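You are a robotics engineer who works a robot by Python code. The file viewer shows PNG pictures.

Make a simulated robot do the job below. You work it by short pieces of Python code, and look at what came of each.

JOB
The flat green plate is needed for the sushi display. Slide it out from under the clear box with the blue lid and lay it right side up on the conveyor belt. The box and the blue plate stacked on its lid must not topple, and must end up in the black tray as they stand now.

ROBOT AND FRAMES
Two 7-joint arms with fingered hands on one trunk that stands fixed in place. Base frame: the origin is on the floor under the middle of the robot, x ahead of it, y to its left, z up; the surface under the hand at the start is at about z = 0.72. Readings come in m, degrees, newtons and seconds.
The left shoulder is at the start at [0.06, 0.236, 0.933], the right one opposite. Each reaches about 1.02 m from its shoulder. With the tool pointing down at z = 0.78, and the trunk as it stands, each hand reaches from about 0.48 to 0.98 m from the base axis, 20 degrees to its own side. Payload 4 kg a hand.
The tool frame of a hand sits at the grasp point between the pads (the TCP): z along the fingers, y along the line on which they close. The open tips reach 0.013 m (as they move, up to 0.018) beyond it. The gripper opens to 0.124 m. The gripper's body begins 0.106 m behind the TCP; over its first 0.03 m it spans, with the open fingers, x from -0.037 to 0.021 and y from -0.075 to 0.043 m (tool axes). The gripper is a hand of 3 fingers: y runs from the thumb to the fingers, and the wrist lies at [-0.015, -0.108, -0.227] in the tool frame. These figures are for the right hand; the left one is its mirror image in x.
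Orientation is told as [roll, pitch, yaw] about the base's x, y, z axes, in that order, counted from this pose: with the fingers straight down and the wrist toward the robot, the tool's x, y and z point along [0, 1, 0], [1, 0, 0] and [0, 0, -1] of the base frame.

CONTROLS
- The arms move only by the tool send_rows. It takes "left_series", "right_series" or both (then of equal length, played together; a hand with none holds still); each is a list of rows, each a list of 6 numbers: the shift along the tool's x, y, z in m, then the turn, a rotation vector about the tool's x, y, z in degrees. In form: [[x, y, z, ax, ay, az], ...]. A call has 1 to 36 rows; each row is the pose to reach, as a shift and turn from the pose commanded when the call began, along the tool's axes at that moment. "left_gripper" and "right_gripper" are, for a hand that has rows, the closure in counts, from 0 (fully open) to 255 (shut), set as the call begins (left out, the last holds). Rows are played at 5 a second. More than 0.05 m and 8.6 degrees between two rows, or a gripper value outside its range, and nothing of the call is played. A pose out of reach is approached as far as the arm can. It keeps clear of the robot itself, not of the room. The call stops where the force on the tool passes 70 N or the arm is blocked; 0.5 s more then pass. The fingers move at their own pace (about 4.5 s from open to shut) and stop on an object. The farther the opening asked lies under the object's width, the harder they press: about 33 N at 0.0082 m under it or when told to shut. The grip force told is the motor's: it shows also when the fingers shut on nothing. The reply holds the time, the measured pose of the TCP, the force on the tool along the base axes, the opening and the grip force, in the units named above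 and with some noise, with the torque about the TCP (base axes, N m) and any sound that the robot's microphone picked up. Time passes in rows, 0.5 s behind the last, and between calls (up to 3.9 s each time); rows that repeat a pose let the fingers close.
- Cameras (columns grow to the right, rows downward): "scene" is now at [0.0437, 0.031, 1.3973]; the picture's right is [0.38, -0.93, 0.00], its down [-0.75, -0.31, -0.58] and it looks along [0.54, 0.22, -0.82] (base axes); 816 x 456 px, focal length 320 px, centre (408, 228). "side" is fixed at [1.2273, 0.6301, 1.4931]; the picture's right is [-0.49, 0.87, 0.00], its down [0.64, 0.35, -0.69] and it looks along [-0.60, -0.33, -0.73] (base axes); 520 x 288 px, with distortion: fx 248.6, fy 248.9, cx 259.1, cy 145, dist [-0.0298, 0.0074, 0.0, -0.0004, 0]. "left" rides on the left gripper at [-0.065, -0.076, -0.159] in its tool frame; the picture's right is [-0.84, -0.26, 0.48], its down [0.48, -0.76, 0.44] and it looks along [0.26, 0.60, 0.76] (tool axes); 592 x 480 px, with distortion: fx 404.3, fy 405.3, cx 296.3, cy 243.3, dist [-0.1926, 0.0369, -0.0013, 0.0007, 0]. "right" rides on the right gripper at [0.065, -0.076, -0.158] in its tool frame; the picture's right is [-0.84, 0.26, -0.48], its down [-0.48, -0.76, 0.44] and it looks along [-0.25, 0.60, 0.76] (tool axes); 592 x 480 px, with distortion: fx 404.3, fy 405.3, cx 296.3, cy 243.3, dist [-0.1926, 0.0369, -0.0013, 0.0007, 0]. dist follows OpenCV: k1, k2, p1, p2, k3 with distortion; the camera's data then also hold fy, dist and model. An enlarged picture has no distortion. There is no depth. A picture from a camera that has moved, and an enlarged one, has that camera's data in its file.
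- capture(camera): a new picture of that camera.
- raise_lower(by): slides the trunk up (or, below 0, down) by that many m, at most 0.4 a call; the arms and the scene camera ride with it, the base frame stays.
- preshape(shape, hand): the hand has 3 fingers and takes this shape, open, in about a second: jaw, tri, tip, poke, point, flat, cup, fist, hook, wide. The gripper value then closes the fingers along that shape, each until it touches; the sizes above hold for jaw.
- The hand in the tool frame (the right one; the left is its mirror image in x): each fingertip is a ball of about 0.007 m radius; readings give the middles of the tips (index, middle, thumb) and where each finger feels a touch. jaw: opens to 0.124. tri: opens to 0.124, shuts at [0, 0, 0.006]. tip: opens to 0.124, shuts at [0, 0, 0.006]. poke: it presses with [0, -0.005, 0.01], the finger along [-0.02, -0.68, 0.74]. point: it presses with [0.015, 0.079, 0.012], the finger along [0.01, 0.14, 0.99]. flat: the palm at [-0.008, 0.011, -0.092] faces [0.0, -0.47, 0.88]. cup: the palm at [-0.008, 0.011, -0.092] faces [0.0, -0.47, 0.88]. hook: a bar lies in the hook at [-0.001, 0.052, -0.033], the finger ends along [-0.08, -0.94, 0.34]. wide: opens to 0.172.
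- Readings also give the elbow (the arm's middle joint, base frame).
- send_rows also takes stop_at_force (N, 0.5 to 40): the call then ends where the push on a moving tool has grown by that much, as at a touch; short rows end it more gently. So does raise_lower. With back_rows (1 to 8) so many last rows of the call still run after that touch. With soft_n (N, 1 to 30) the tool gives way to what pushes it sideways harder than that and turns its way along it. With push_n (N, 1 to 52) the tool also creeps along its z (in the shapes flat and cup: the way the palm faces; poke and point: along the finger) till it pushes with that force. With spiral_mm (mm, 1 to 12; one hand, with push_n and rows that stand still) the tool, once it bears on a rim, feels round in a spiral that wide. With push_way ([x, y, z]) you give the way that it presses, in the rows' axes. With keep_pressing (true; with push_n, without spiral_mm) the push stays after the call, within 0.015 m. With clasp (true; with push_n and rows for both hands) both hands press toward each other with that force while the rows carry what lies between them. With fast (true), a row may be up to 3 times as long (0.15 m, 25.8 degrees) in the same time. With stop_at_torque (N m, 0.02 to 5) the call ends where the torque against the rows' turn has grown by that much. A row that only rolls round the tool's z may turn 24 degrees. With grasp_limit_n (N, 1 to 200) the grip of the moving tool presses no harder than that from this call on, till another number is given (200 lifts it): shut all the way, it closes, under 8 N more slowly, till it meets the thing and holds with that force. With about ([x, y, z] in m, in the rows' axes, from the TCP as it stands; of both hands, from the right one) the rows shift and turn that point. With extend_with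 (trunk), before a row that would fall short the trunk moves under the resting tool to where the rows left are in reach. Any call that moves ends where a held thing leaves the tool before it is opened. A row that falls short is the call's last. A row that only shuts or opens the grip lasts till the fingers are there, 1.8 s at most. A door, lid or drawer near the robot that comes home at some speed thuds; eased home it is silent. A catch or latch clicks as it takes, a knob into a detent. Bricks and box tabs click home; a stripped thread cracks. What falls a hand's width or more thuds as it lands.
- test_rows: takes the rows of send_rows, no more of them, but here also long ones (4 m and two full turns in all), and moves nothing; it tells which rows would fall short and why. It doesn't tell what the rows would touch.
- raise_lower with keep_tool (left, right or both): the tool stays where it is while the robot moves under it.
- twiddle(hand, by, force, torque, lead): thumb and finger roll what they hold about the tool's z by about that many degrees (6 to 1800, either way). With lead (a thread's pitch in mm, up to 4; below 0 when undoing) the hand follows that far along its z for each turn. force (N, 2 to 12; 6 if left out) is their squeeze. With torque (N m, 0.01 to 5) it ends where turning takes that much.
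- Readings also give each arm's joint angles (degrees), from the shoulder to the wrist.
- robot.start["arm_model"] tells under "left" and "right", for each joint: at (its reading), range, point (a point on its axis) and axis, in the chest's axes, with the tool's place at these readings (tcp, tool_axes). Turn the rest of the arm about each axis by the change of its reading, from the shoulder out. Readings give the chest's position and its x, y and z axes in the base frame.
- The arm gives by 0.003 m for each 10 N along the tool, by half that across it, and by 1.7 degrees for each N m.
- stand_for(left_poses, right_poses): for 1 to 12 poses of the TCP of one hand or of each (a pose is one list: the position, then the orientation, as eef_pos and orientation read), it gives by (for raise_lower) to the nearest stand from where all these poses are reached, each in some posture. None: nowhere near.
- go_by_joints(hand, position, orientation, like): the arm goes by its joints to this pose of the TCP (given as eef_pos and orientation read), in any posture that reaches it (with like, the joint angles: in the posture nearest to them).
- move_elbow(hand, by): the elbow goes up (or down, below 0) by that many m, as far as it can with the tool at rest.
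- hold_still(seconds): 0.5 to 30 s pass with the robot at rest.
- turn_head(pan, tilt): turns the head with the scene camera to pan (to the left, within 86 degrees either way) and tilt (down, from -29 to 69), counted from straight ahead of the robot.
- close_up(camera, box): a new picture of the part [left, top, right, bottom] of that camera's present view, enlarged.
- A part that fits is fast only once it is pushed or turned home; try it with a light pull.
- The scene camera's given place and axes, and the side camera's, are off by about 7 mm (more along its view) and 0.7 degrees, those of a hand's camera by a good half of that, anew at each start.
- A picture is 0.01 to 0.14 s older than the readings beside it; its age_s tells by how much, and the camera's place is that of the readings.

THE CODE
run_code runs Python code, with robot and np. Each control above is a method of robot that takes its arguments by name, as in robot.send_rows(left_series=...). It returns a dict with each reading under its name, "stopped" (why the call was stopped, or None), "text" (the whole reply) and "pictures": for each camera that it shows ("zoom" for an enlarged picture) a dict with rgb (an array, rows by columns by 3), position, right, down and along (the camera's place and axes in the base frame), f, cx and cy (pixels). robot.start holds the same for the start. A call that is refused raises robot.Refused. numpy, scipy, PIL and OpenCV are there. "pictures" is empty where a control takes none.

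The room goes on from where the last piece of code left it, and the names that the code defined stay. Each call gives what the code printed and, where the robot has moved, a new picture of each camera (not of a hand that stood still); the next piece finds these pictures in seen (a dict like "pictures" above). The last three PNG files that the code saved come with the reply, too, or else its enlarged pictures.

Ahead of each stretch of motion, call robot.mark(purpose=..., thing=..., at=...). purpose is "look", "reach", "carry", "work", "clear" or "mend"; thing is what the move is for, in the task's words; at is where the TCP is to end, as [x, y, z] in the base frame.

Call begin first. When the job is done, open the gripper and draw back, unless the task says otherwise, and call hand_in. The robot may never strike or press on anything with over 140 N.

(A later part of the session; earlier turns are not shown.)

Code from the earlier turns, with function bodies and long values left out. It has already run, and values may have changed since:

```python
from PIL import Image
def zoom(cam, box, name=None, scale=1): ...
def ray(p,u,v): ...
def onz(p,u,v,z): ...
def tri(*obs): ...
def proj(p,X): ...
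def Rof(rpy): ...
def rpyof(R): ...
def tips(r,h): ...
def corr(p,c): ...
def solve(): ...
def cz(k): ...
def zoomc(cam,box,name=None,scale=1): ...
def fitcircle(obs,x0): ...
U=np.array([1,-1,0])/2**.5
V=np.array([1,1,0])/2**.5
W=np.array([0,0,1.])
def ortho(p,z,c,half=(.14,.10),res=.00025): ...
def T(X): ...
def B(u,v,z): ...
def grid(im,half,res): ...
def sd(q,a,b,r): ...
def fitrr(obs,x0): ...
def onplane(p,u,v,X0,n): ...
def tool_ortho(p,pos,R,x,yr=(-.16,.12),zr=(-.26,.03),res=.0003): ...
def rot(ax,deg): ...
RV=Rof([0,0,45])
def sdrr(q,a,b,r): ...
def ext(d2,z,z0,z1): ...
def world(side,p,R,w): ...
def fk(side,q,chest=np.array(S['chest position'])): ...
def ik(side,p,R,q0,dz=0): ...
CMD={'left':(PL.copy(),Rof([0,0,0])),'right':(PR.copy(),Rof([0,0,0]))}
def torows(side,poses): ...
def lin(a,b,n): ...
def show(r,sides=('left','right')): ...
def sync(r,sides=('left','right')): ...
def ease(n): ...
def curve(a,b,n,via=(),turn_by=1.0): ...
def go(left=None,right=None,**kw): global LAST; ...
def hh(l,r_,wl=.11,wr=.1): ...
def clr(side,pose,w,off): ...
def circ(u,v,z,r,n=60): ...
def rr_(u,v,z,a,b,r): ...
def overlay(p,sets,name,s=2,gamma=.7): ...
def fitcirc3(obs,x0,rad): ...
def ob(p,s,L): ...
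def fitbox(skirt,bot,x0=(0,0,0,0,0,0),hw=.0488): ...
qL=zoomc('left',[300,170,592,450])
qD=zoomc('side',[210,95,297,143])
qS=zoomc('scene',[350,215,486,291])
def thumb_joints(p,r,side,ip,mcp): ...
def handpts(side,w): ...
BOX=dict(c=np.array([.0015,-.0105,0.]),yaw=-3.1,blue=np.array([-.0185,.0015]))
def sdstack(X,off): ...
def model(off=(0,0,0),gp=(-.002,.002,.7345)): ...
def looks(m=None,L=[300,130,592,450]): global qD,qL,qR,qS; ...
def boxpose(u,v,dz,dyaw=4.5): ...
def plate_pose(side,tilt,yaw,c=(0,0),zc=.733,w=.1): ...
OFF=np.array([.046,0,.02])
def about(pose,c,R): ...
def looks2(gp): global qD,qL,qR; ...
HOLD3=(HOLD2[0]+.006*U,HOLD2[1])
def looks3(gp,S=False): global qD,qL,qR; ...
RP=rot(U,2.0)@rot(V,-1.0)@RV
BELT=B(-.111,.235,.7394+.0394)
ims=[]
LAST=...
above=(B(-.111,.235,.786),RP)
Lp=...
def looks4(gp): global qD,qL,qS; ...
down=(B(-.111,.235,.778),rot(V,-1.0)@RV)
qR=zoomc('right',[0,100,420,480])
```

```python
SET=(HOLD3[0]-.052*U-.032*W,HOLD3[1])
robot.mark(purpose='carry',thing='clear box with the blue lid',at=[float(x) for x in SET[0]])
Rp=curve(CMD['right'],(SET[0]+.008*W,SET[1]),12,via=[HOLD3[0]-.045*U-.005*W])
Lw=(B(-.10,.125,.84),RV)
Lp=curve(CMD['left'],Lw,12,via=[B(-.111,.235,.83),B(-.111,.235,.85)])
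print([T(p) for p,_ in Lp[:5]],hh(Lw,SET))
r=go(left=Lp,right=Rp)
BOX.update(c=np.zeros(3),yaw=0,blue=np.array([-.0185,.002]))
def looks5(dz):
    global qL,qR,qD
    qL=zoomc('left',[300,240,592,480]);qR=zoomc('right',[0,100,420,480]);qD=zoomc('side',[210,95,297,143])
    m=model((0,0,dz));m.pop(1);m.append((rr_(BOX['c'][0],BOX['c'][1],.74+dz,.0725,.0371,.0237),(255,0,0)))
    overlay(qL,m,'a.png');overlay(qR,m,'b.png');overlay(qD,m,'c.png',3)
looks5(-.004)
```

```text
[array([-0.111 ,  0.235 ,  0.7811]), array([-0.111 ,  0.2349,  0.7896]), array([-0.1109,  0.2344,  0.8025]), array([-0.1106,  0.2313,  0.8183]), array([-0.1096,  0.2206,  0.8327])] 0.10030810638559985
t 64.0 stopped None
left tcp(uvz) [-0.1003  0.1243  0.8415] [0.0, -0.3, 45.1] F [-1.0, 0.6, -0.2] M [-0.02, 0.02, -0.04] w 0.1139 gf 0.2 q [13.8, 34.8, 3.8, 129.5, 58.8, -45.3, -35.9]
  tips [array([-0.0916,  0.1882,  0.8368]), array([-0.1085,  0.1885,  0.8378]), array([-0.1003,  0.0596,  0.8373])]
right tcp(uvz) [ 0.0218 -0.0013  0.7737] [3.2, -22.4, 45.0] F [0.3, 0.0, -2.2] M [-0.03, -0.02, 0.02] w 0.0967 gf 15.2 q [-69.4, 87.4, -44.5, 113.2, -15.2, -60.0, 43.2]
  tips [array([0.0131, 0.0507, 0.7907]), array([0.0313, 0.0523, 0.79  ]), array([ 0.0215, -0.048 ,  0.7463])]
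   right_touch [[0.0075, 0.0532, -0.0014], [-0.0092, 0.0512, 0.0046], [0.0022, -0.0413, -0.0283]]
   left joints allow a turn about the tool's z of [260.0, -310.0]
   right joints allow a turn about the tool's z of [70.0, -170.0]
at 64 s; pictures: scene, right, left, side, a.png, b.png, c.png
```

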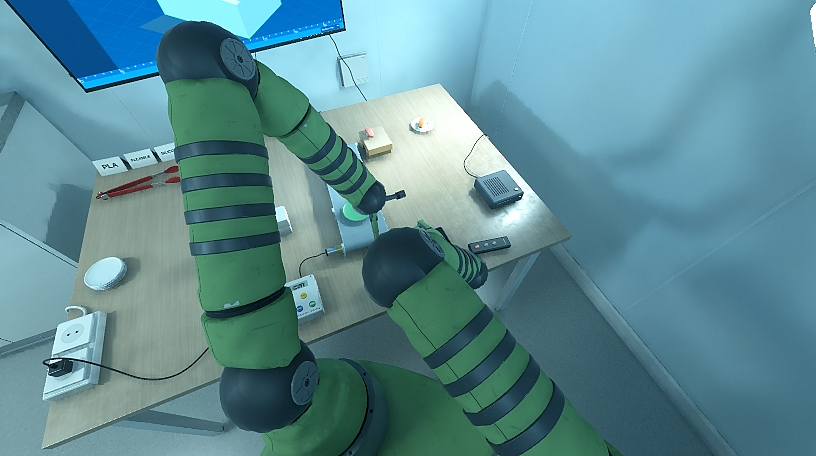

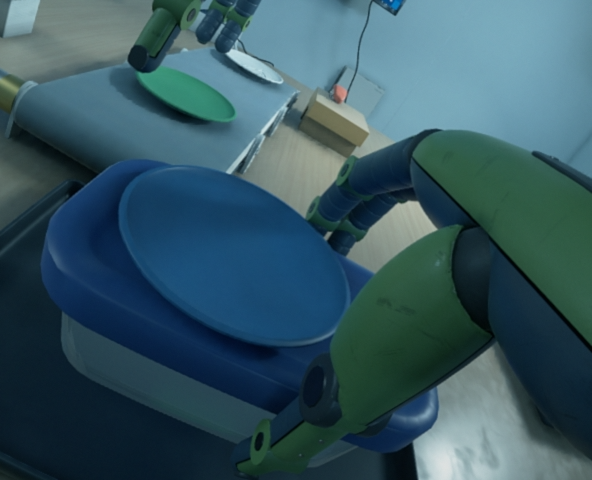

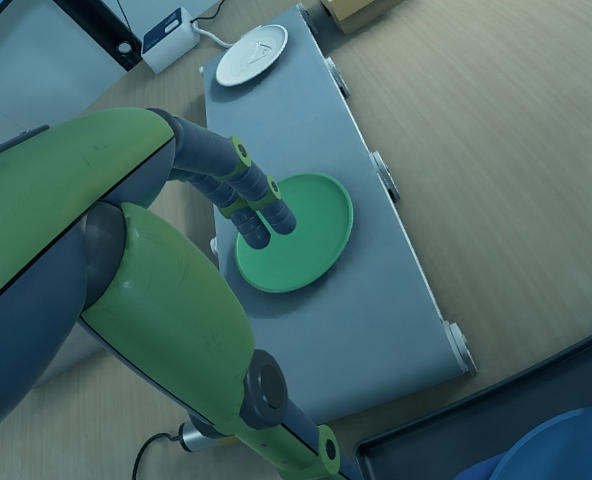

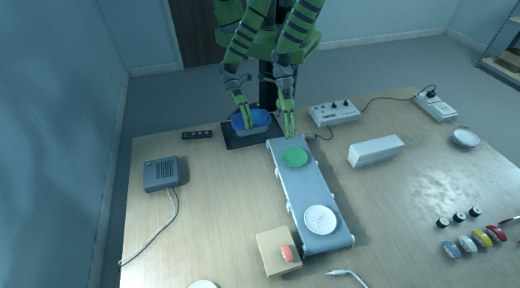

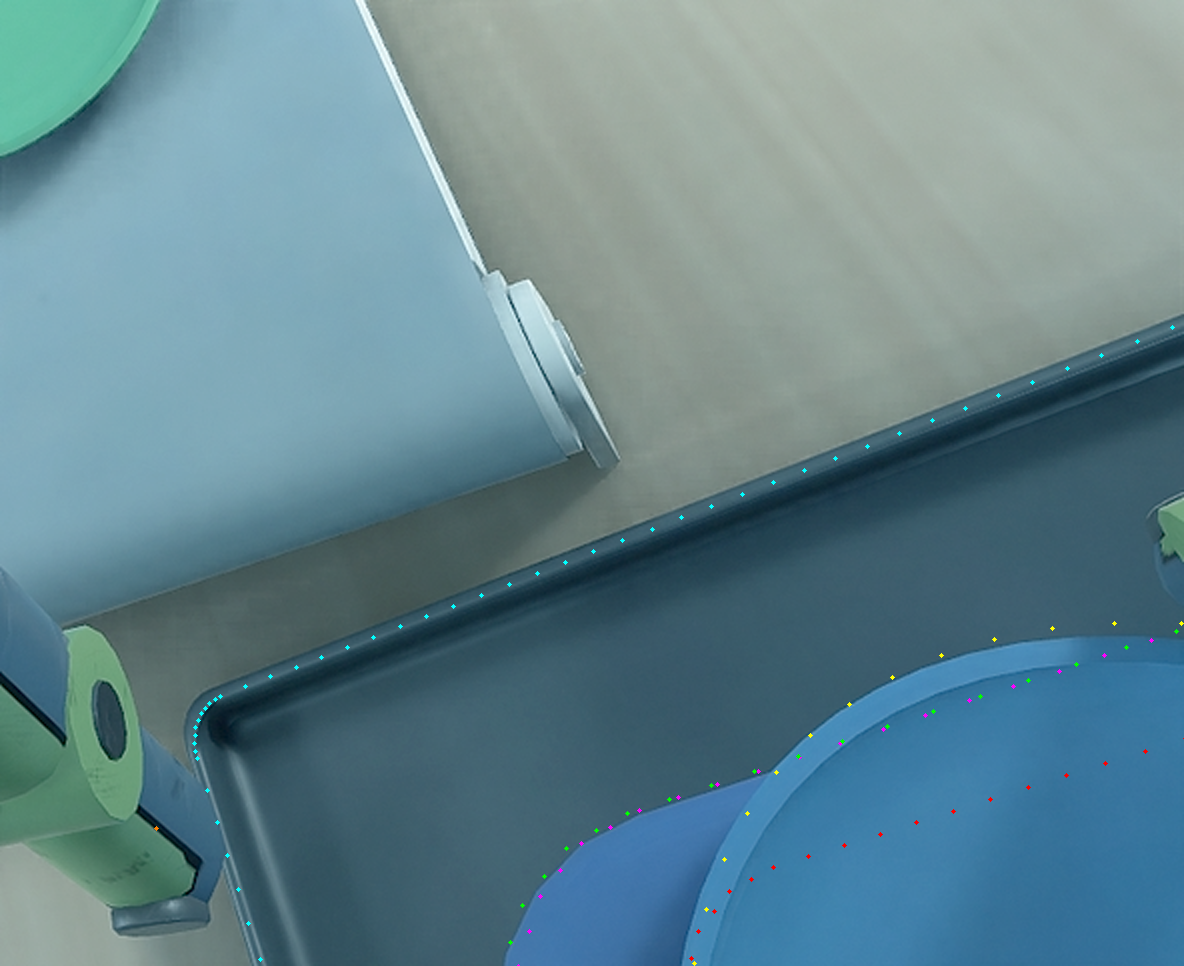

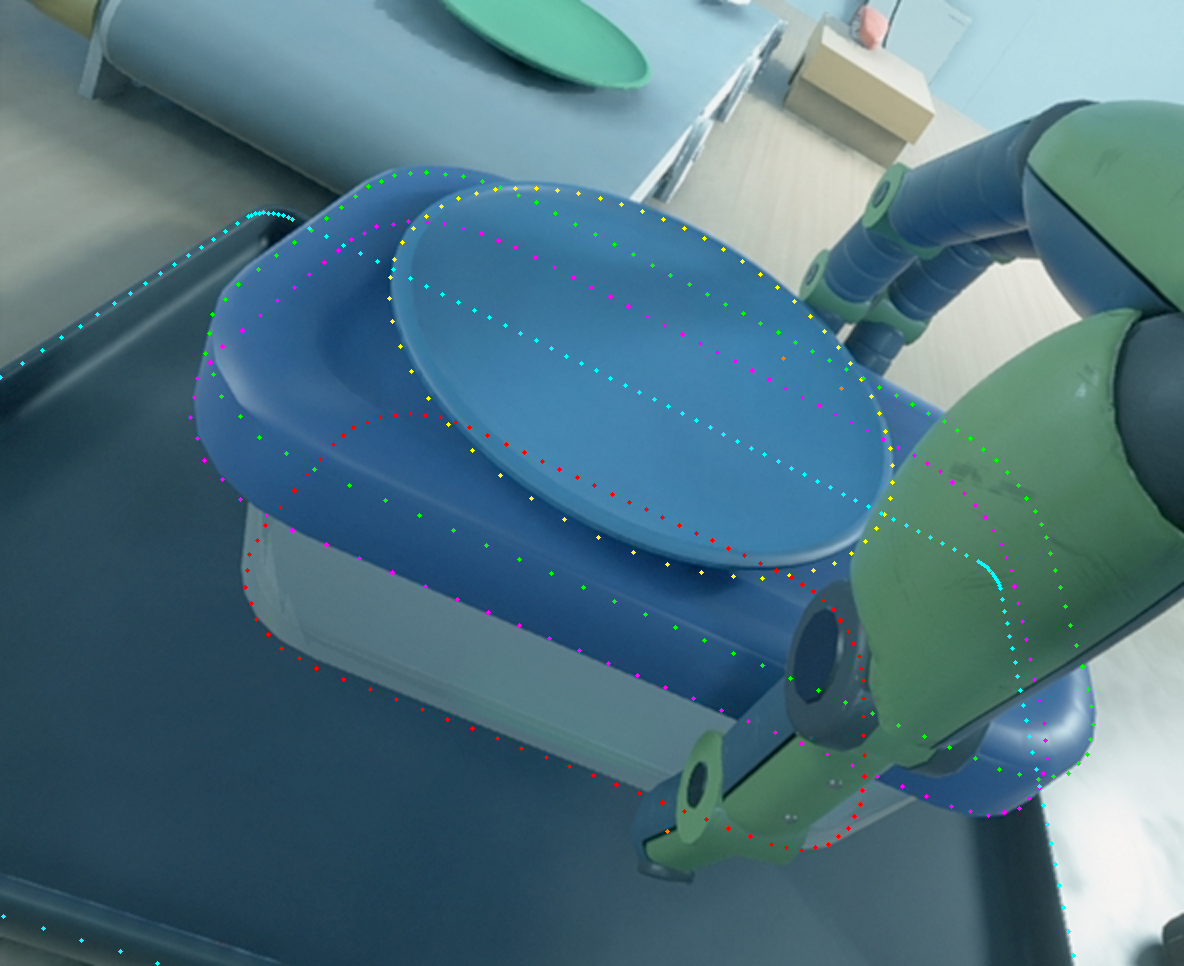

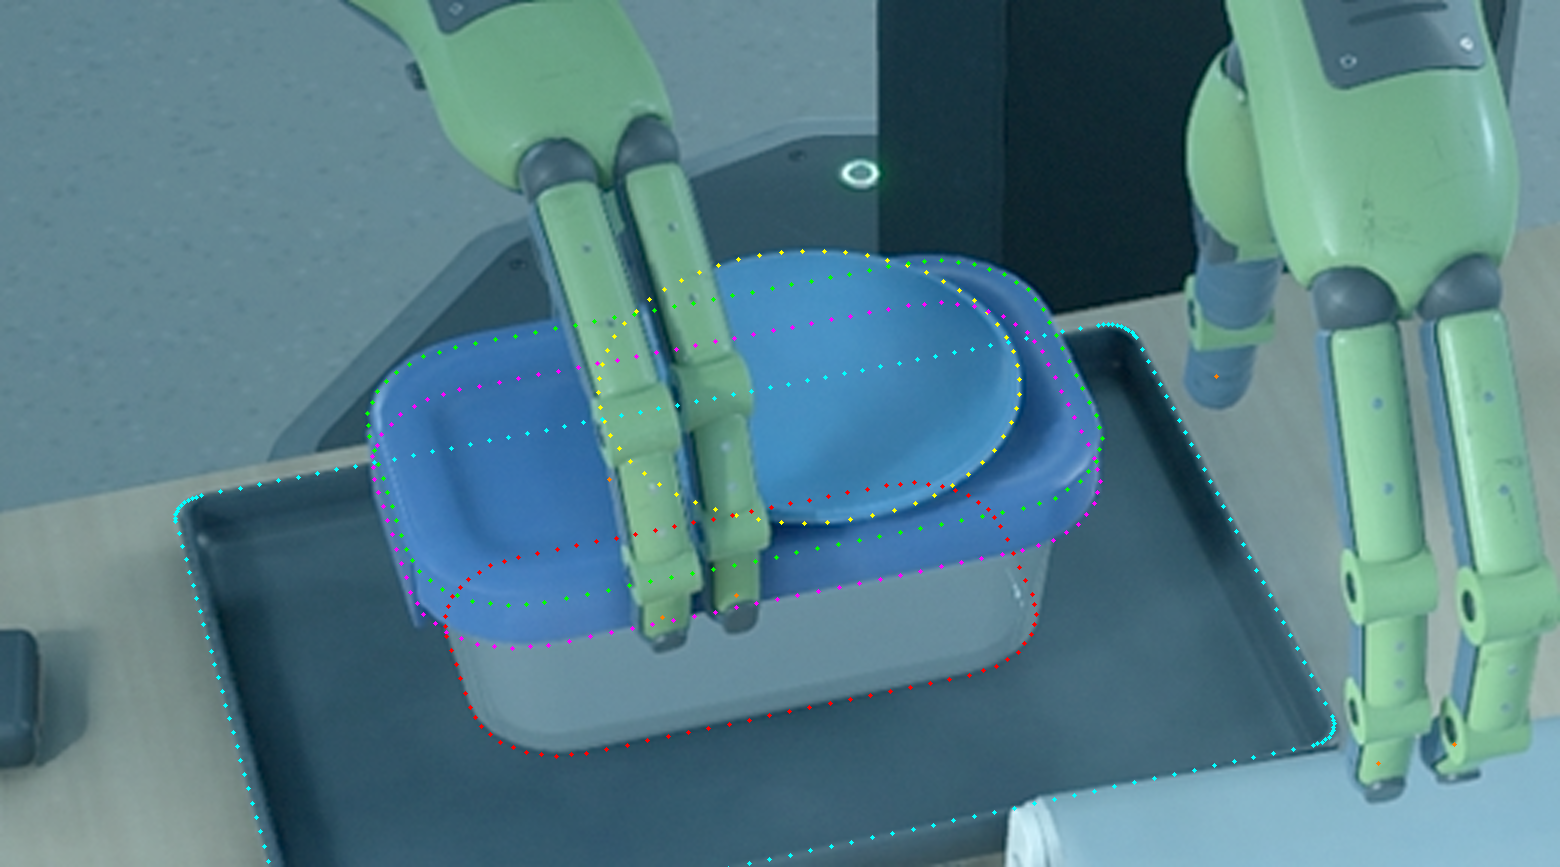

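```python
robot.mark(purpose='carry',thing='clear box with the blue lid',at=[float(x) for x in SET[0]])
r=go(right=lin(CMD['right'],(SET[0]-.0025*W+.0005*U,SET[1]),8),stop_at_force=2.5)
looks5(-.012)
```

```text
t 66.2 stopped stopped in row 8 (right hand): the force on the tool changed by as much as was asked; the commanded pose now lies on the row's line, as far along as the tool got
right tcp(uvz) [ 0.0231 -0.002   0.7647] [3.2, -22.3, 45.0] F [0.4, -0.5, 1.0] M [-0.03, 0.02, 0.02] w 0.0967 gf 15.1 q [-68.8, 88.3, -43.9, 112.6, -14.6, -60.2, 42.7]
  tips [array([0.0145, 0.0511, 0.781 ]), array([0.0325, 0.0517, 0.7809]), array([ 0.0227, -0.0487,  0.7373])]
   right_touch [[0.0076, 0.0536, -0.0011], [-0.0088, 0.0504, 0.0033], [0.002, -0.0409, -0.0287]]
   right joints allow a turn about the tool's z of [70.0, -170.0]
   stopped in row 8 (right hand) the force on the tool changed by as much as was asked; the commanded pose now lies on the row's line, as far along as the tool got
at 66 s; pictures: scene, right, side, a.png, b.png, c.png
```

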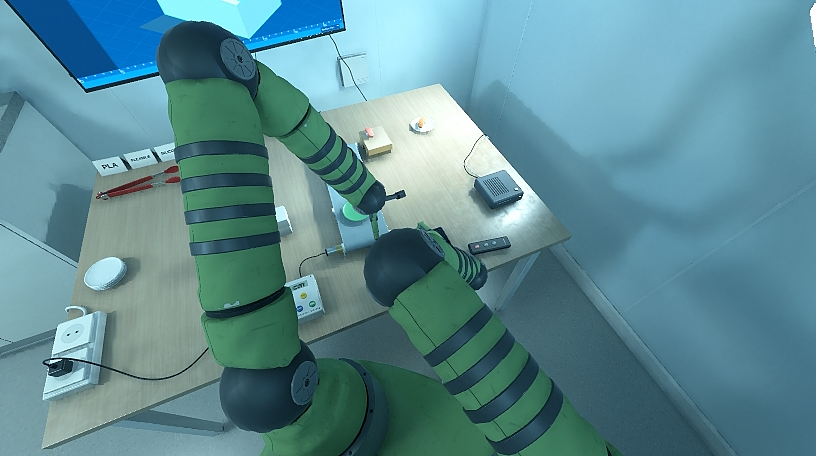

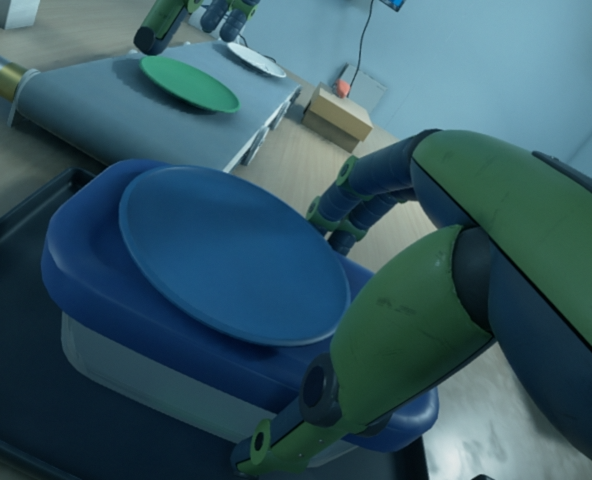

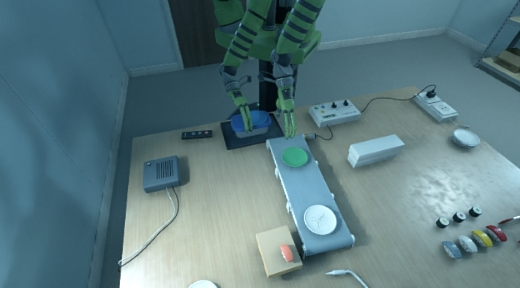

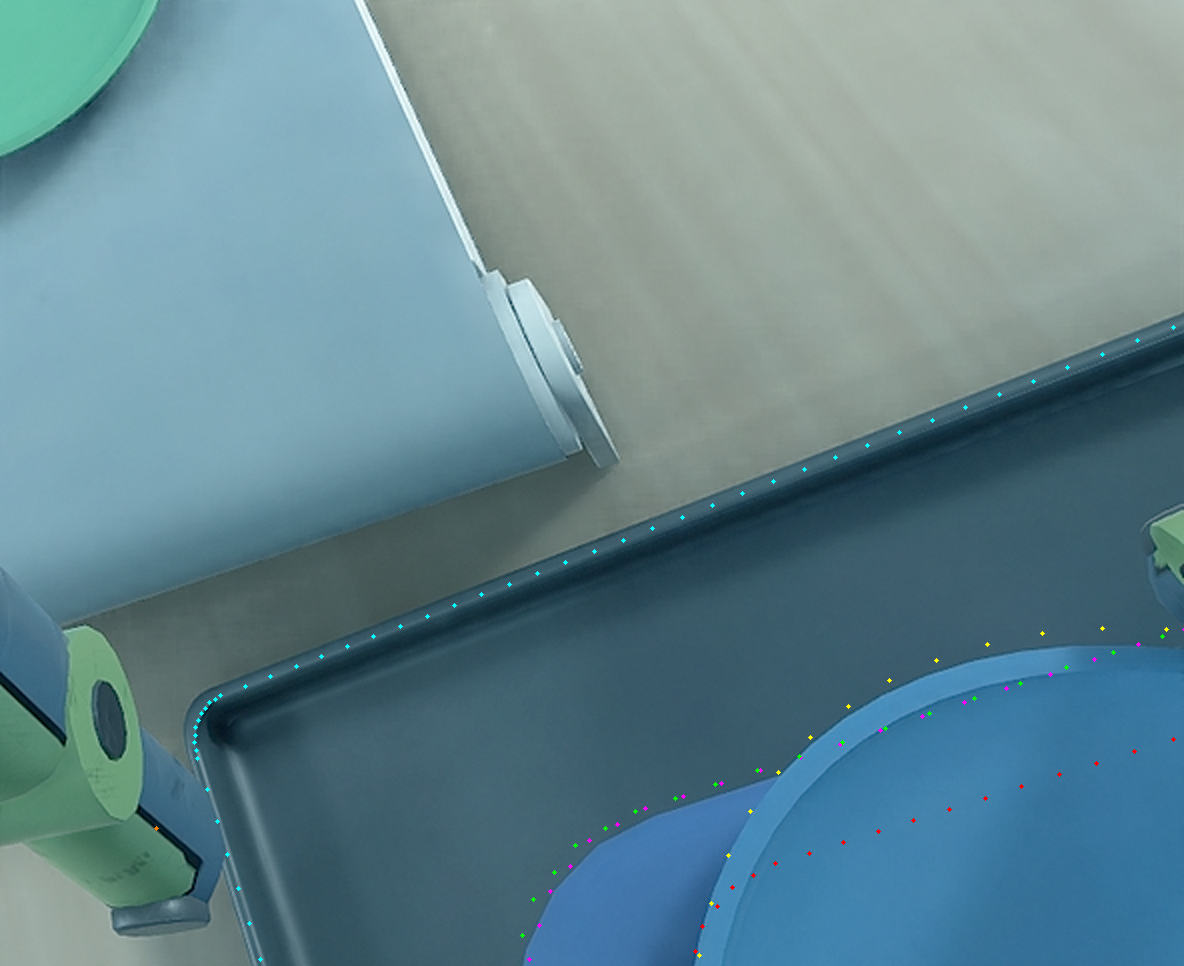

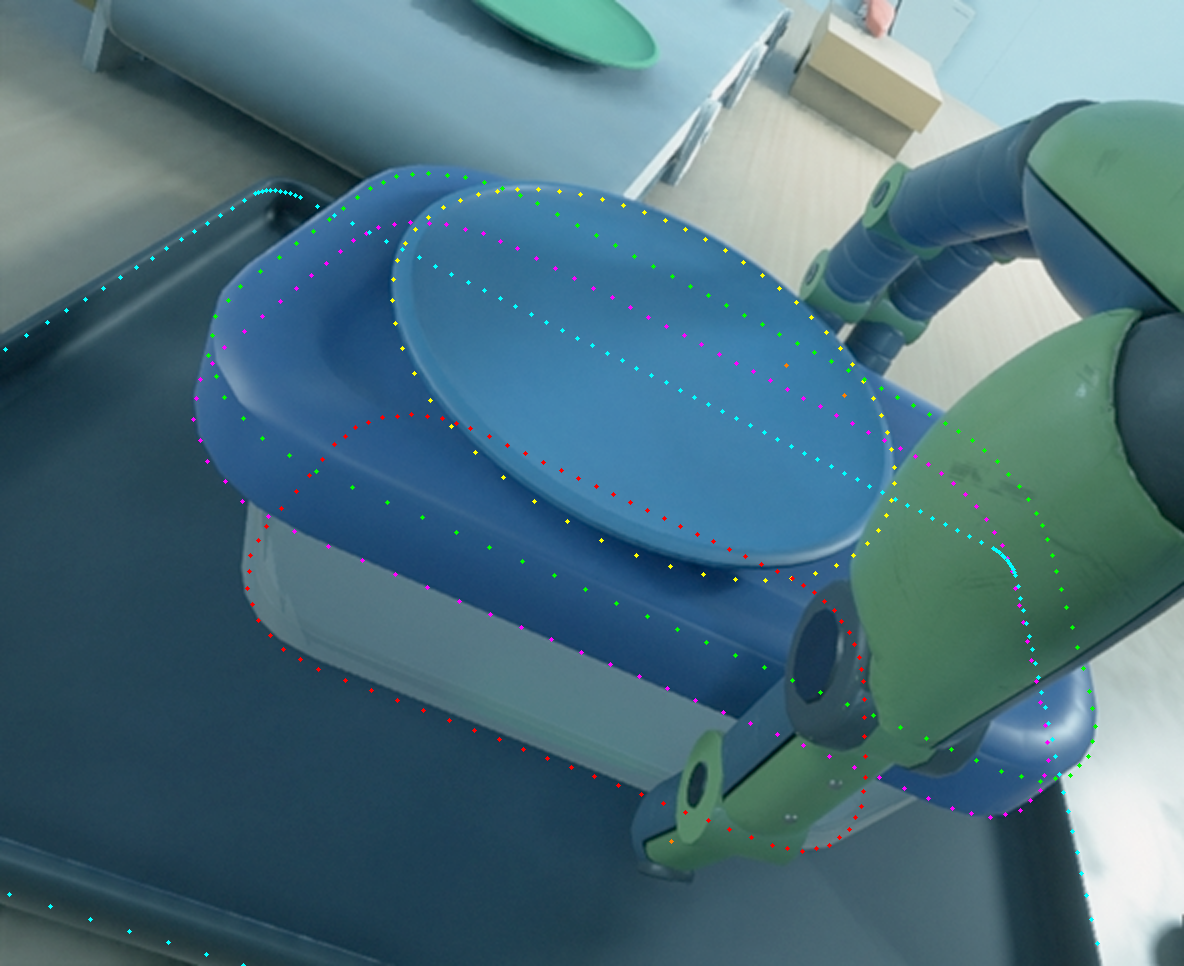

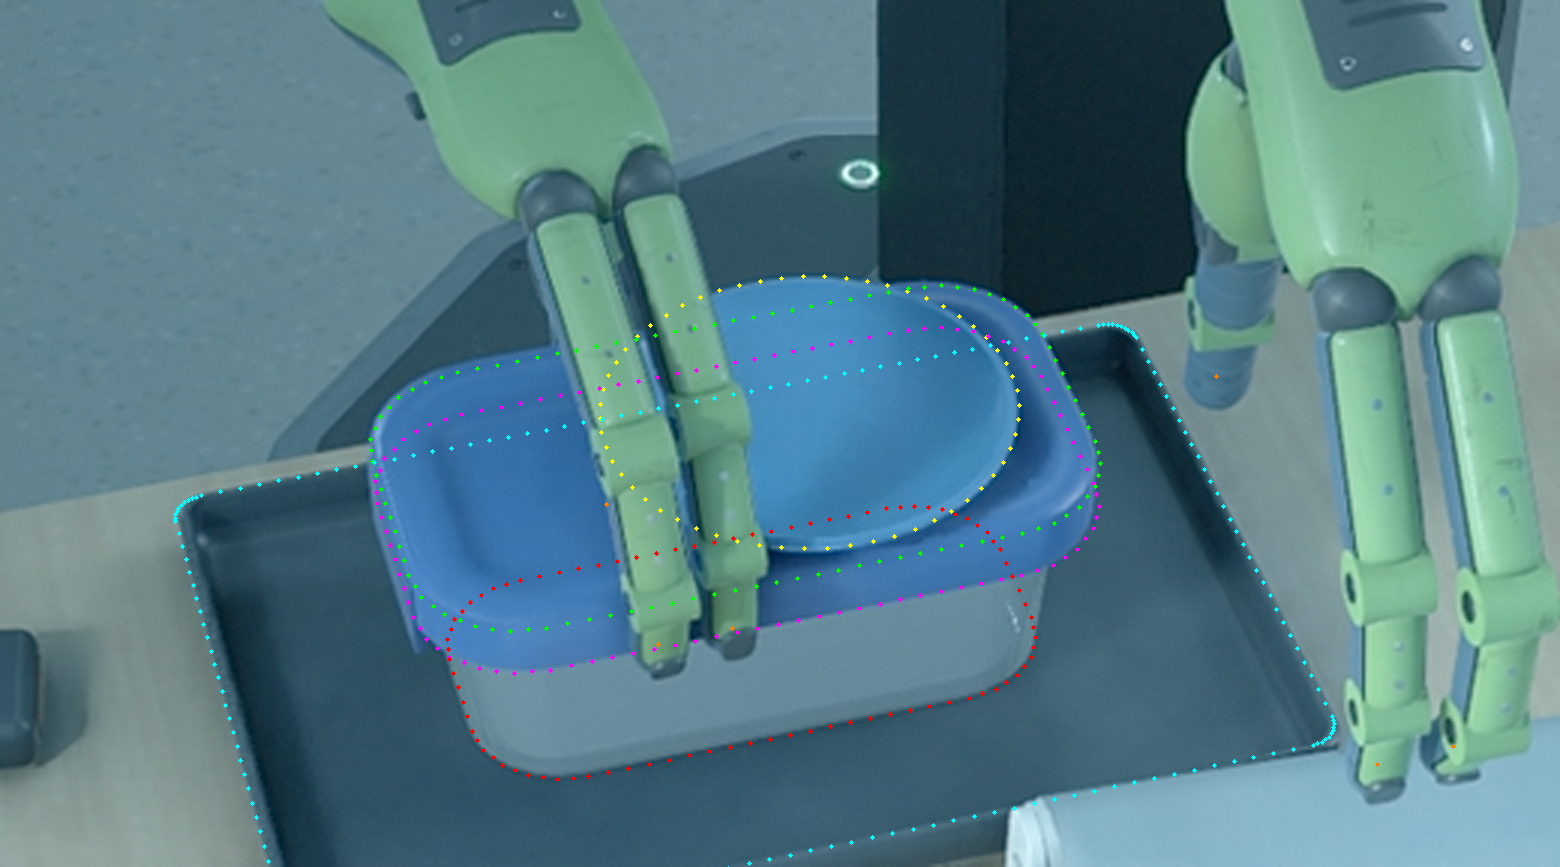

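```python
END=(B(.14,-.01,.92),rot(U,5)@RV)
robot.mark(purpose='clear',thing='clear box with the blue lid',at=[float(x) for x in END[0]])
s=CMD['right']
Rp=curve(s,END,13,via=[s[0]+.06*W-.006*V,s[0]+.13*W-.008*V])
cl=[round(clr('right',p,.132,(0,-.001,-.012)),4) for p in Rp];print(cl,min(hh(CMD['left'],p) for p in Rp))
assert min(cl)>.005 and min(hh(CMD['left'],p) for p in Rp)>.02
r=go(right=[s]*5+Rp,right_gripper=60)
looks5(-.012)
qS=zoomc('scene',[350,215,486,291]);m=model((0,0,-.012));m.pop(1);overlay(qS,m,'b.png')
```

```text
[np.float64(0.0074), np.float64(0.0087), np.float64(0.0113), np.float64(0.0175), np.float64(0.0293), np.float64(0.0498), np.float64(0.0705), np.float64(0.0881), np.float64(0.1034), np.float64(0.1163), np.float64(0.1266), np.float64(0.1334), np.float64(0.1359)] 0.056895397464403426
t 71.3 stopped None
right tcp(uvz) [ 0.1406 -0.0099  0.9214] [0.0, -5.4, 45.2] F [-0.1, 0.5, 0.0] M [-0.01, -0.03, -0.01] w 0.1337 gf 0.0 q [-60.5, 60.8, -49.0, 106.6, -69.8, -32.6, 68.8]
  tips [array([0.1326, 0.0632, 0.9259]), array([0.1496, 0.0633, 0.9256]), array([ 0.1405, -0.0824,  0.914 ])]
   right joints allow a turn about the tool's z of [200.0, -320.0]
at 71 s; pictures: scene, right, side, a.png, c.png, b.png
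```

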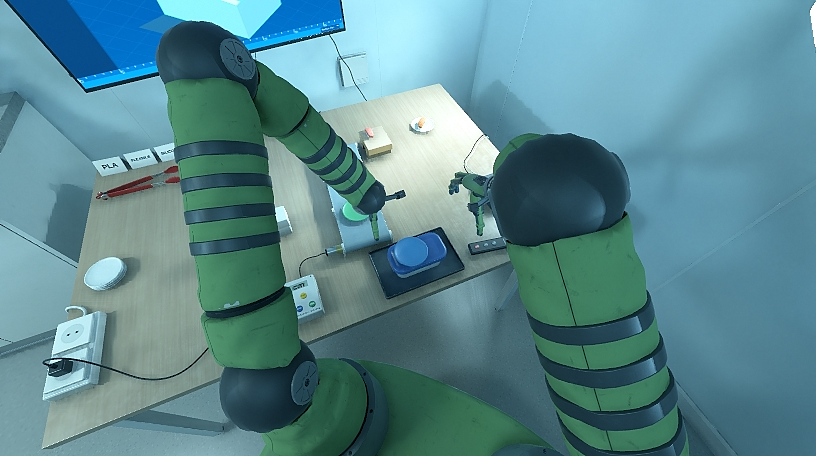

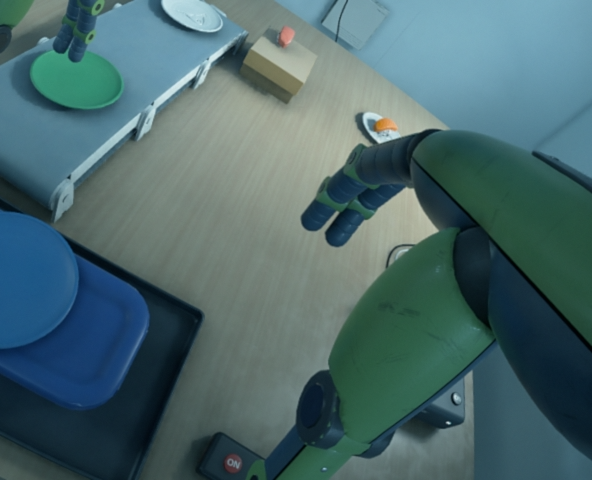

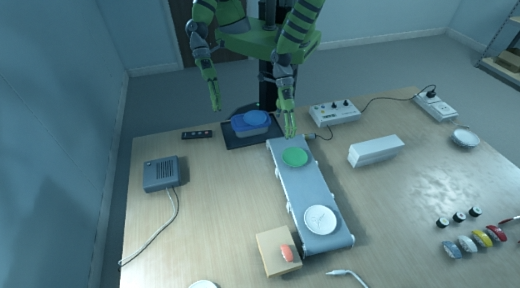

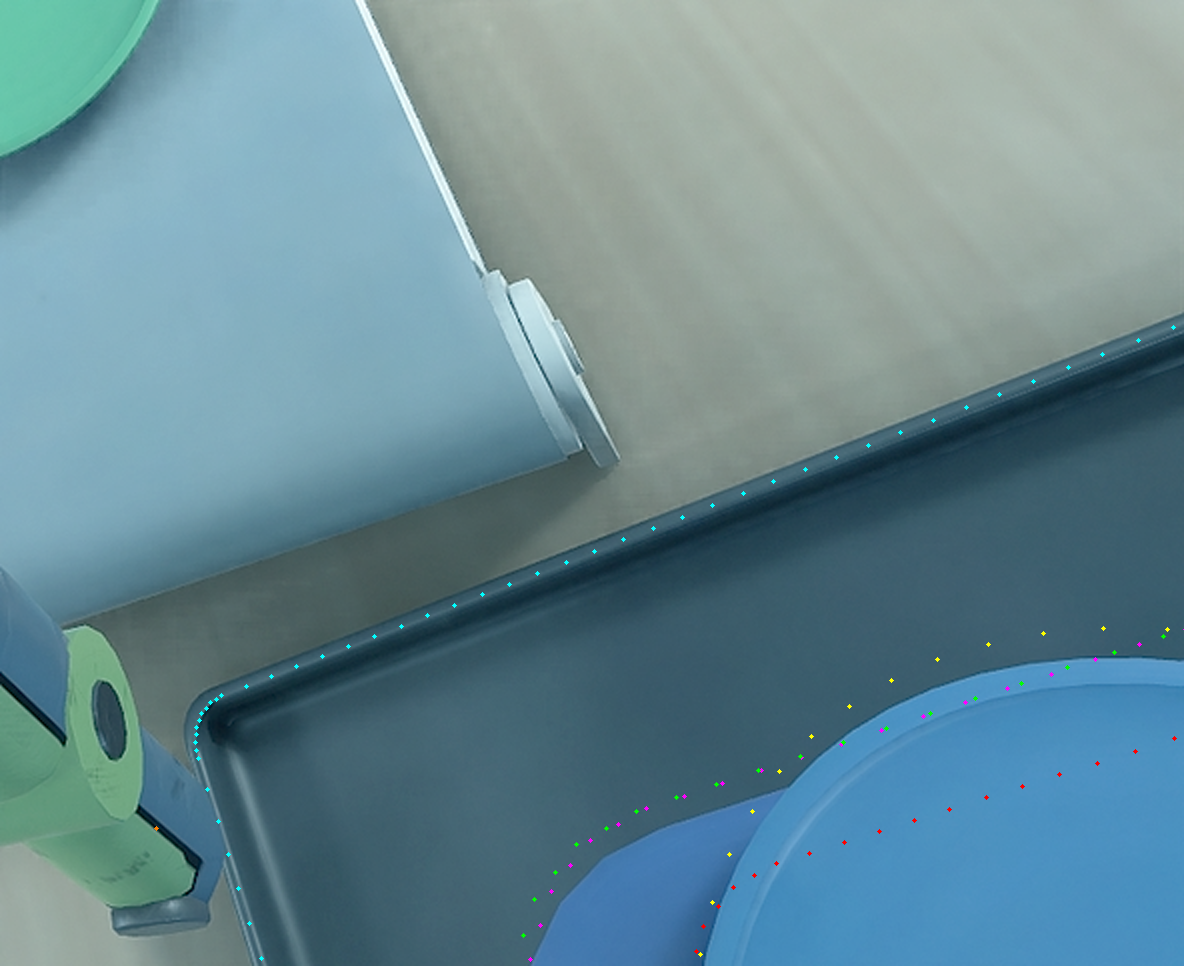

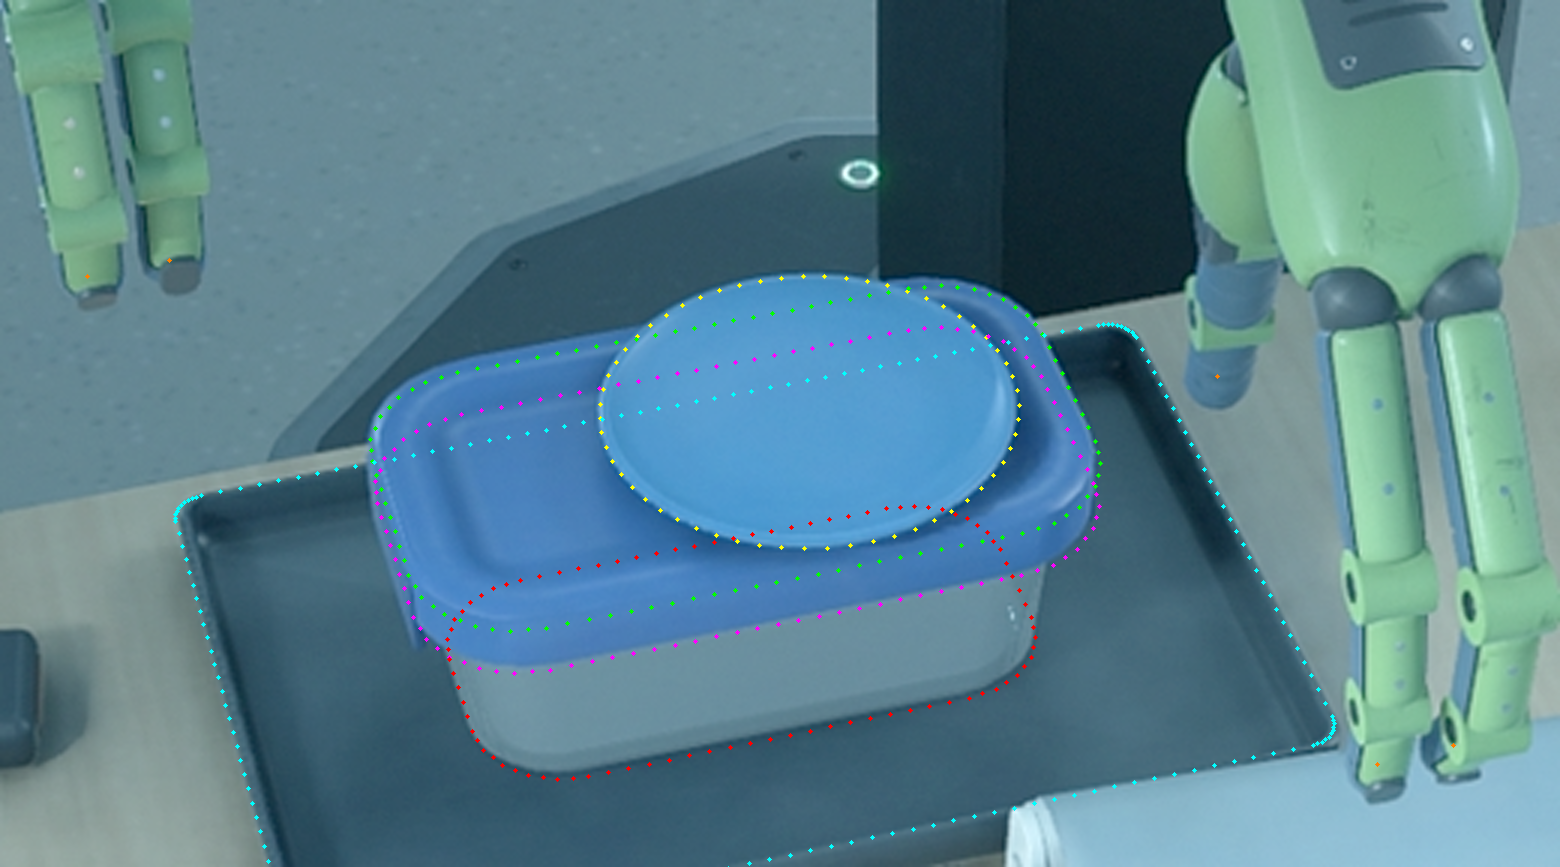

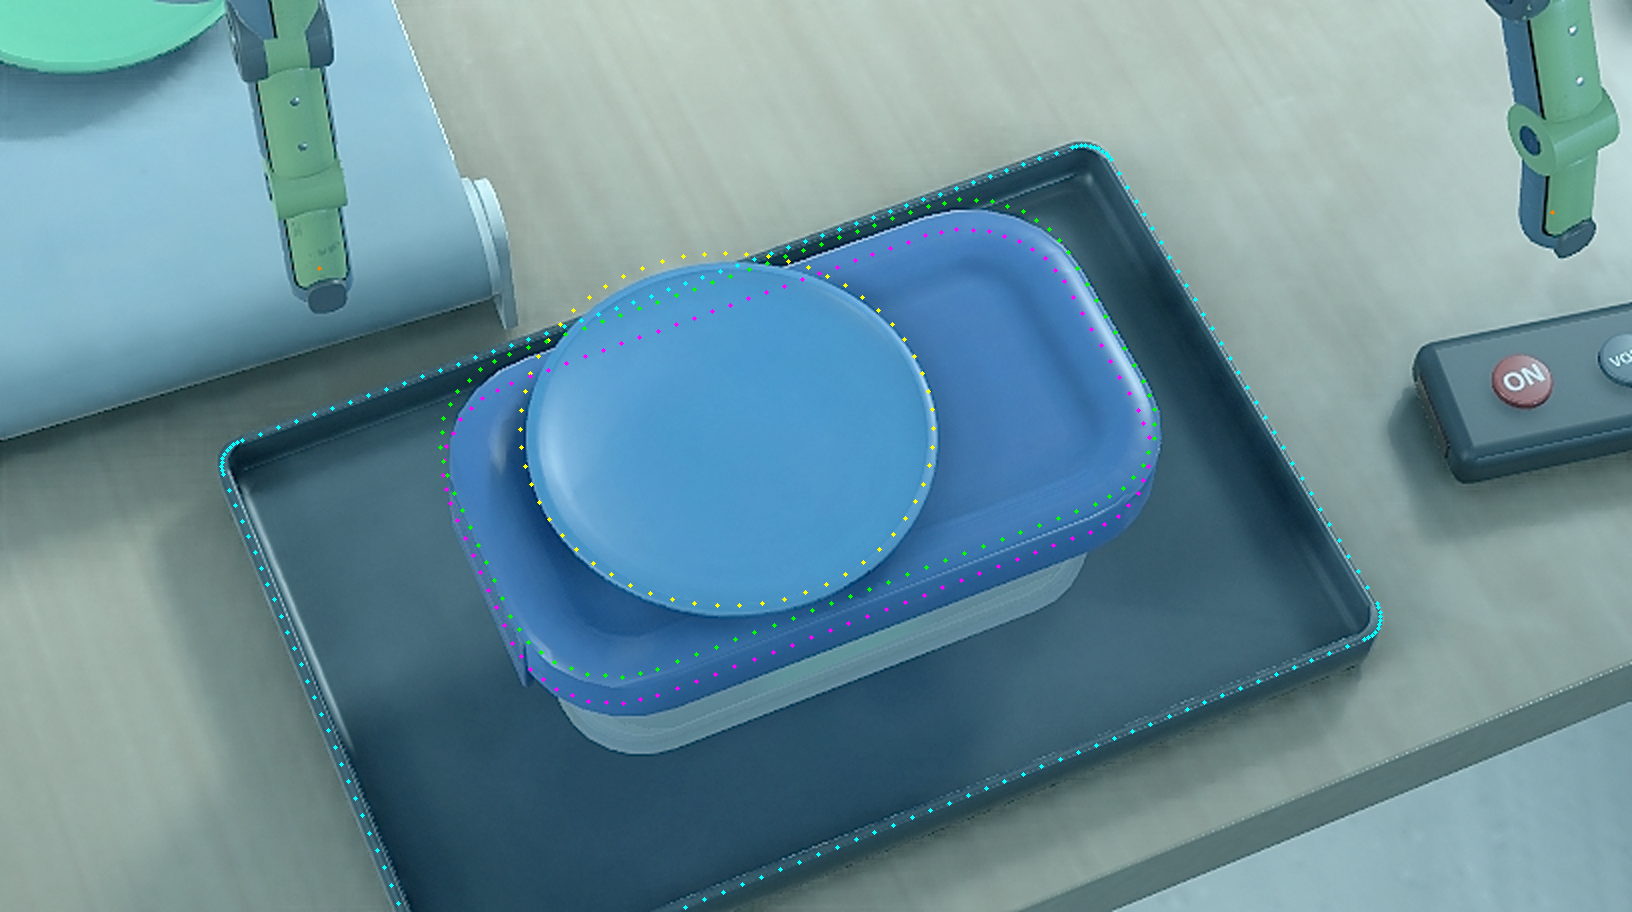

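```python
P1=(B(-.081,.0655,.8058),RV);P2=(B(-.0575,.0645,.8058),RV)
robot.mark(purpose='mend',thing='blue plate',at=[float(x) for x in P2[0]])
Lp=curve(CMD['left'],P1,8,via=[B(-.092,.068,.826)])
print(min(hh(p,CMD['right'],wr=.133) for p in Lp+[P2]))
r=go(left=Lp)
qS=zoomc('scene',[350,215,486,291]);qD=zoomc('side',[210,95,297,143]);qL=zoomc('left',[280,240,592,480])
overlay(qS,[],'a.png');overlay(qD,[],'b.png',3);overlay(qL,[],'c.png')
```

```text
0.09268413732201253
t 73.3 stopped None
left tcp(uvz) [-0.0807  0.0643  0.8055] [0.1, -0.1, 45.0] F [0.1, 0.0, -0.1] M [0.01, -0.02, 0.0] w 0.1139 gf 0.1 q [10.3, 41.6, 5.8, 133.6, 56.2, -53.3, -25.5]
  tips [array([-0.0719,  0.1282,  0.8006]), array([-0.0888,  0.1285,  0.8016]), array([-0.0808, -0.0004,  0.8015])]
   left joints allow a turn about the tool's z of [280.0, -300.0]
at 73 s; pictures: scene, left, side, a.png, b.png, c.png
```

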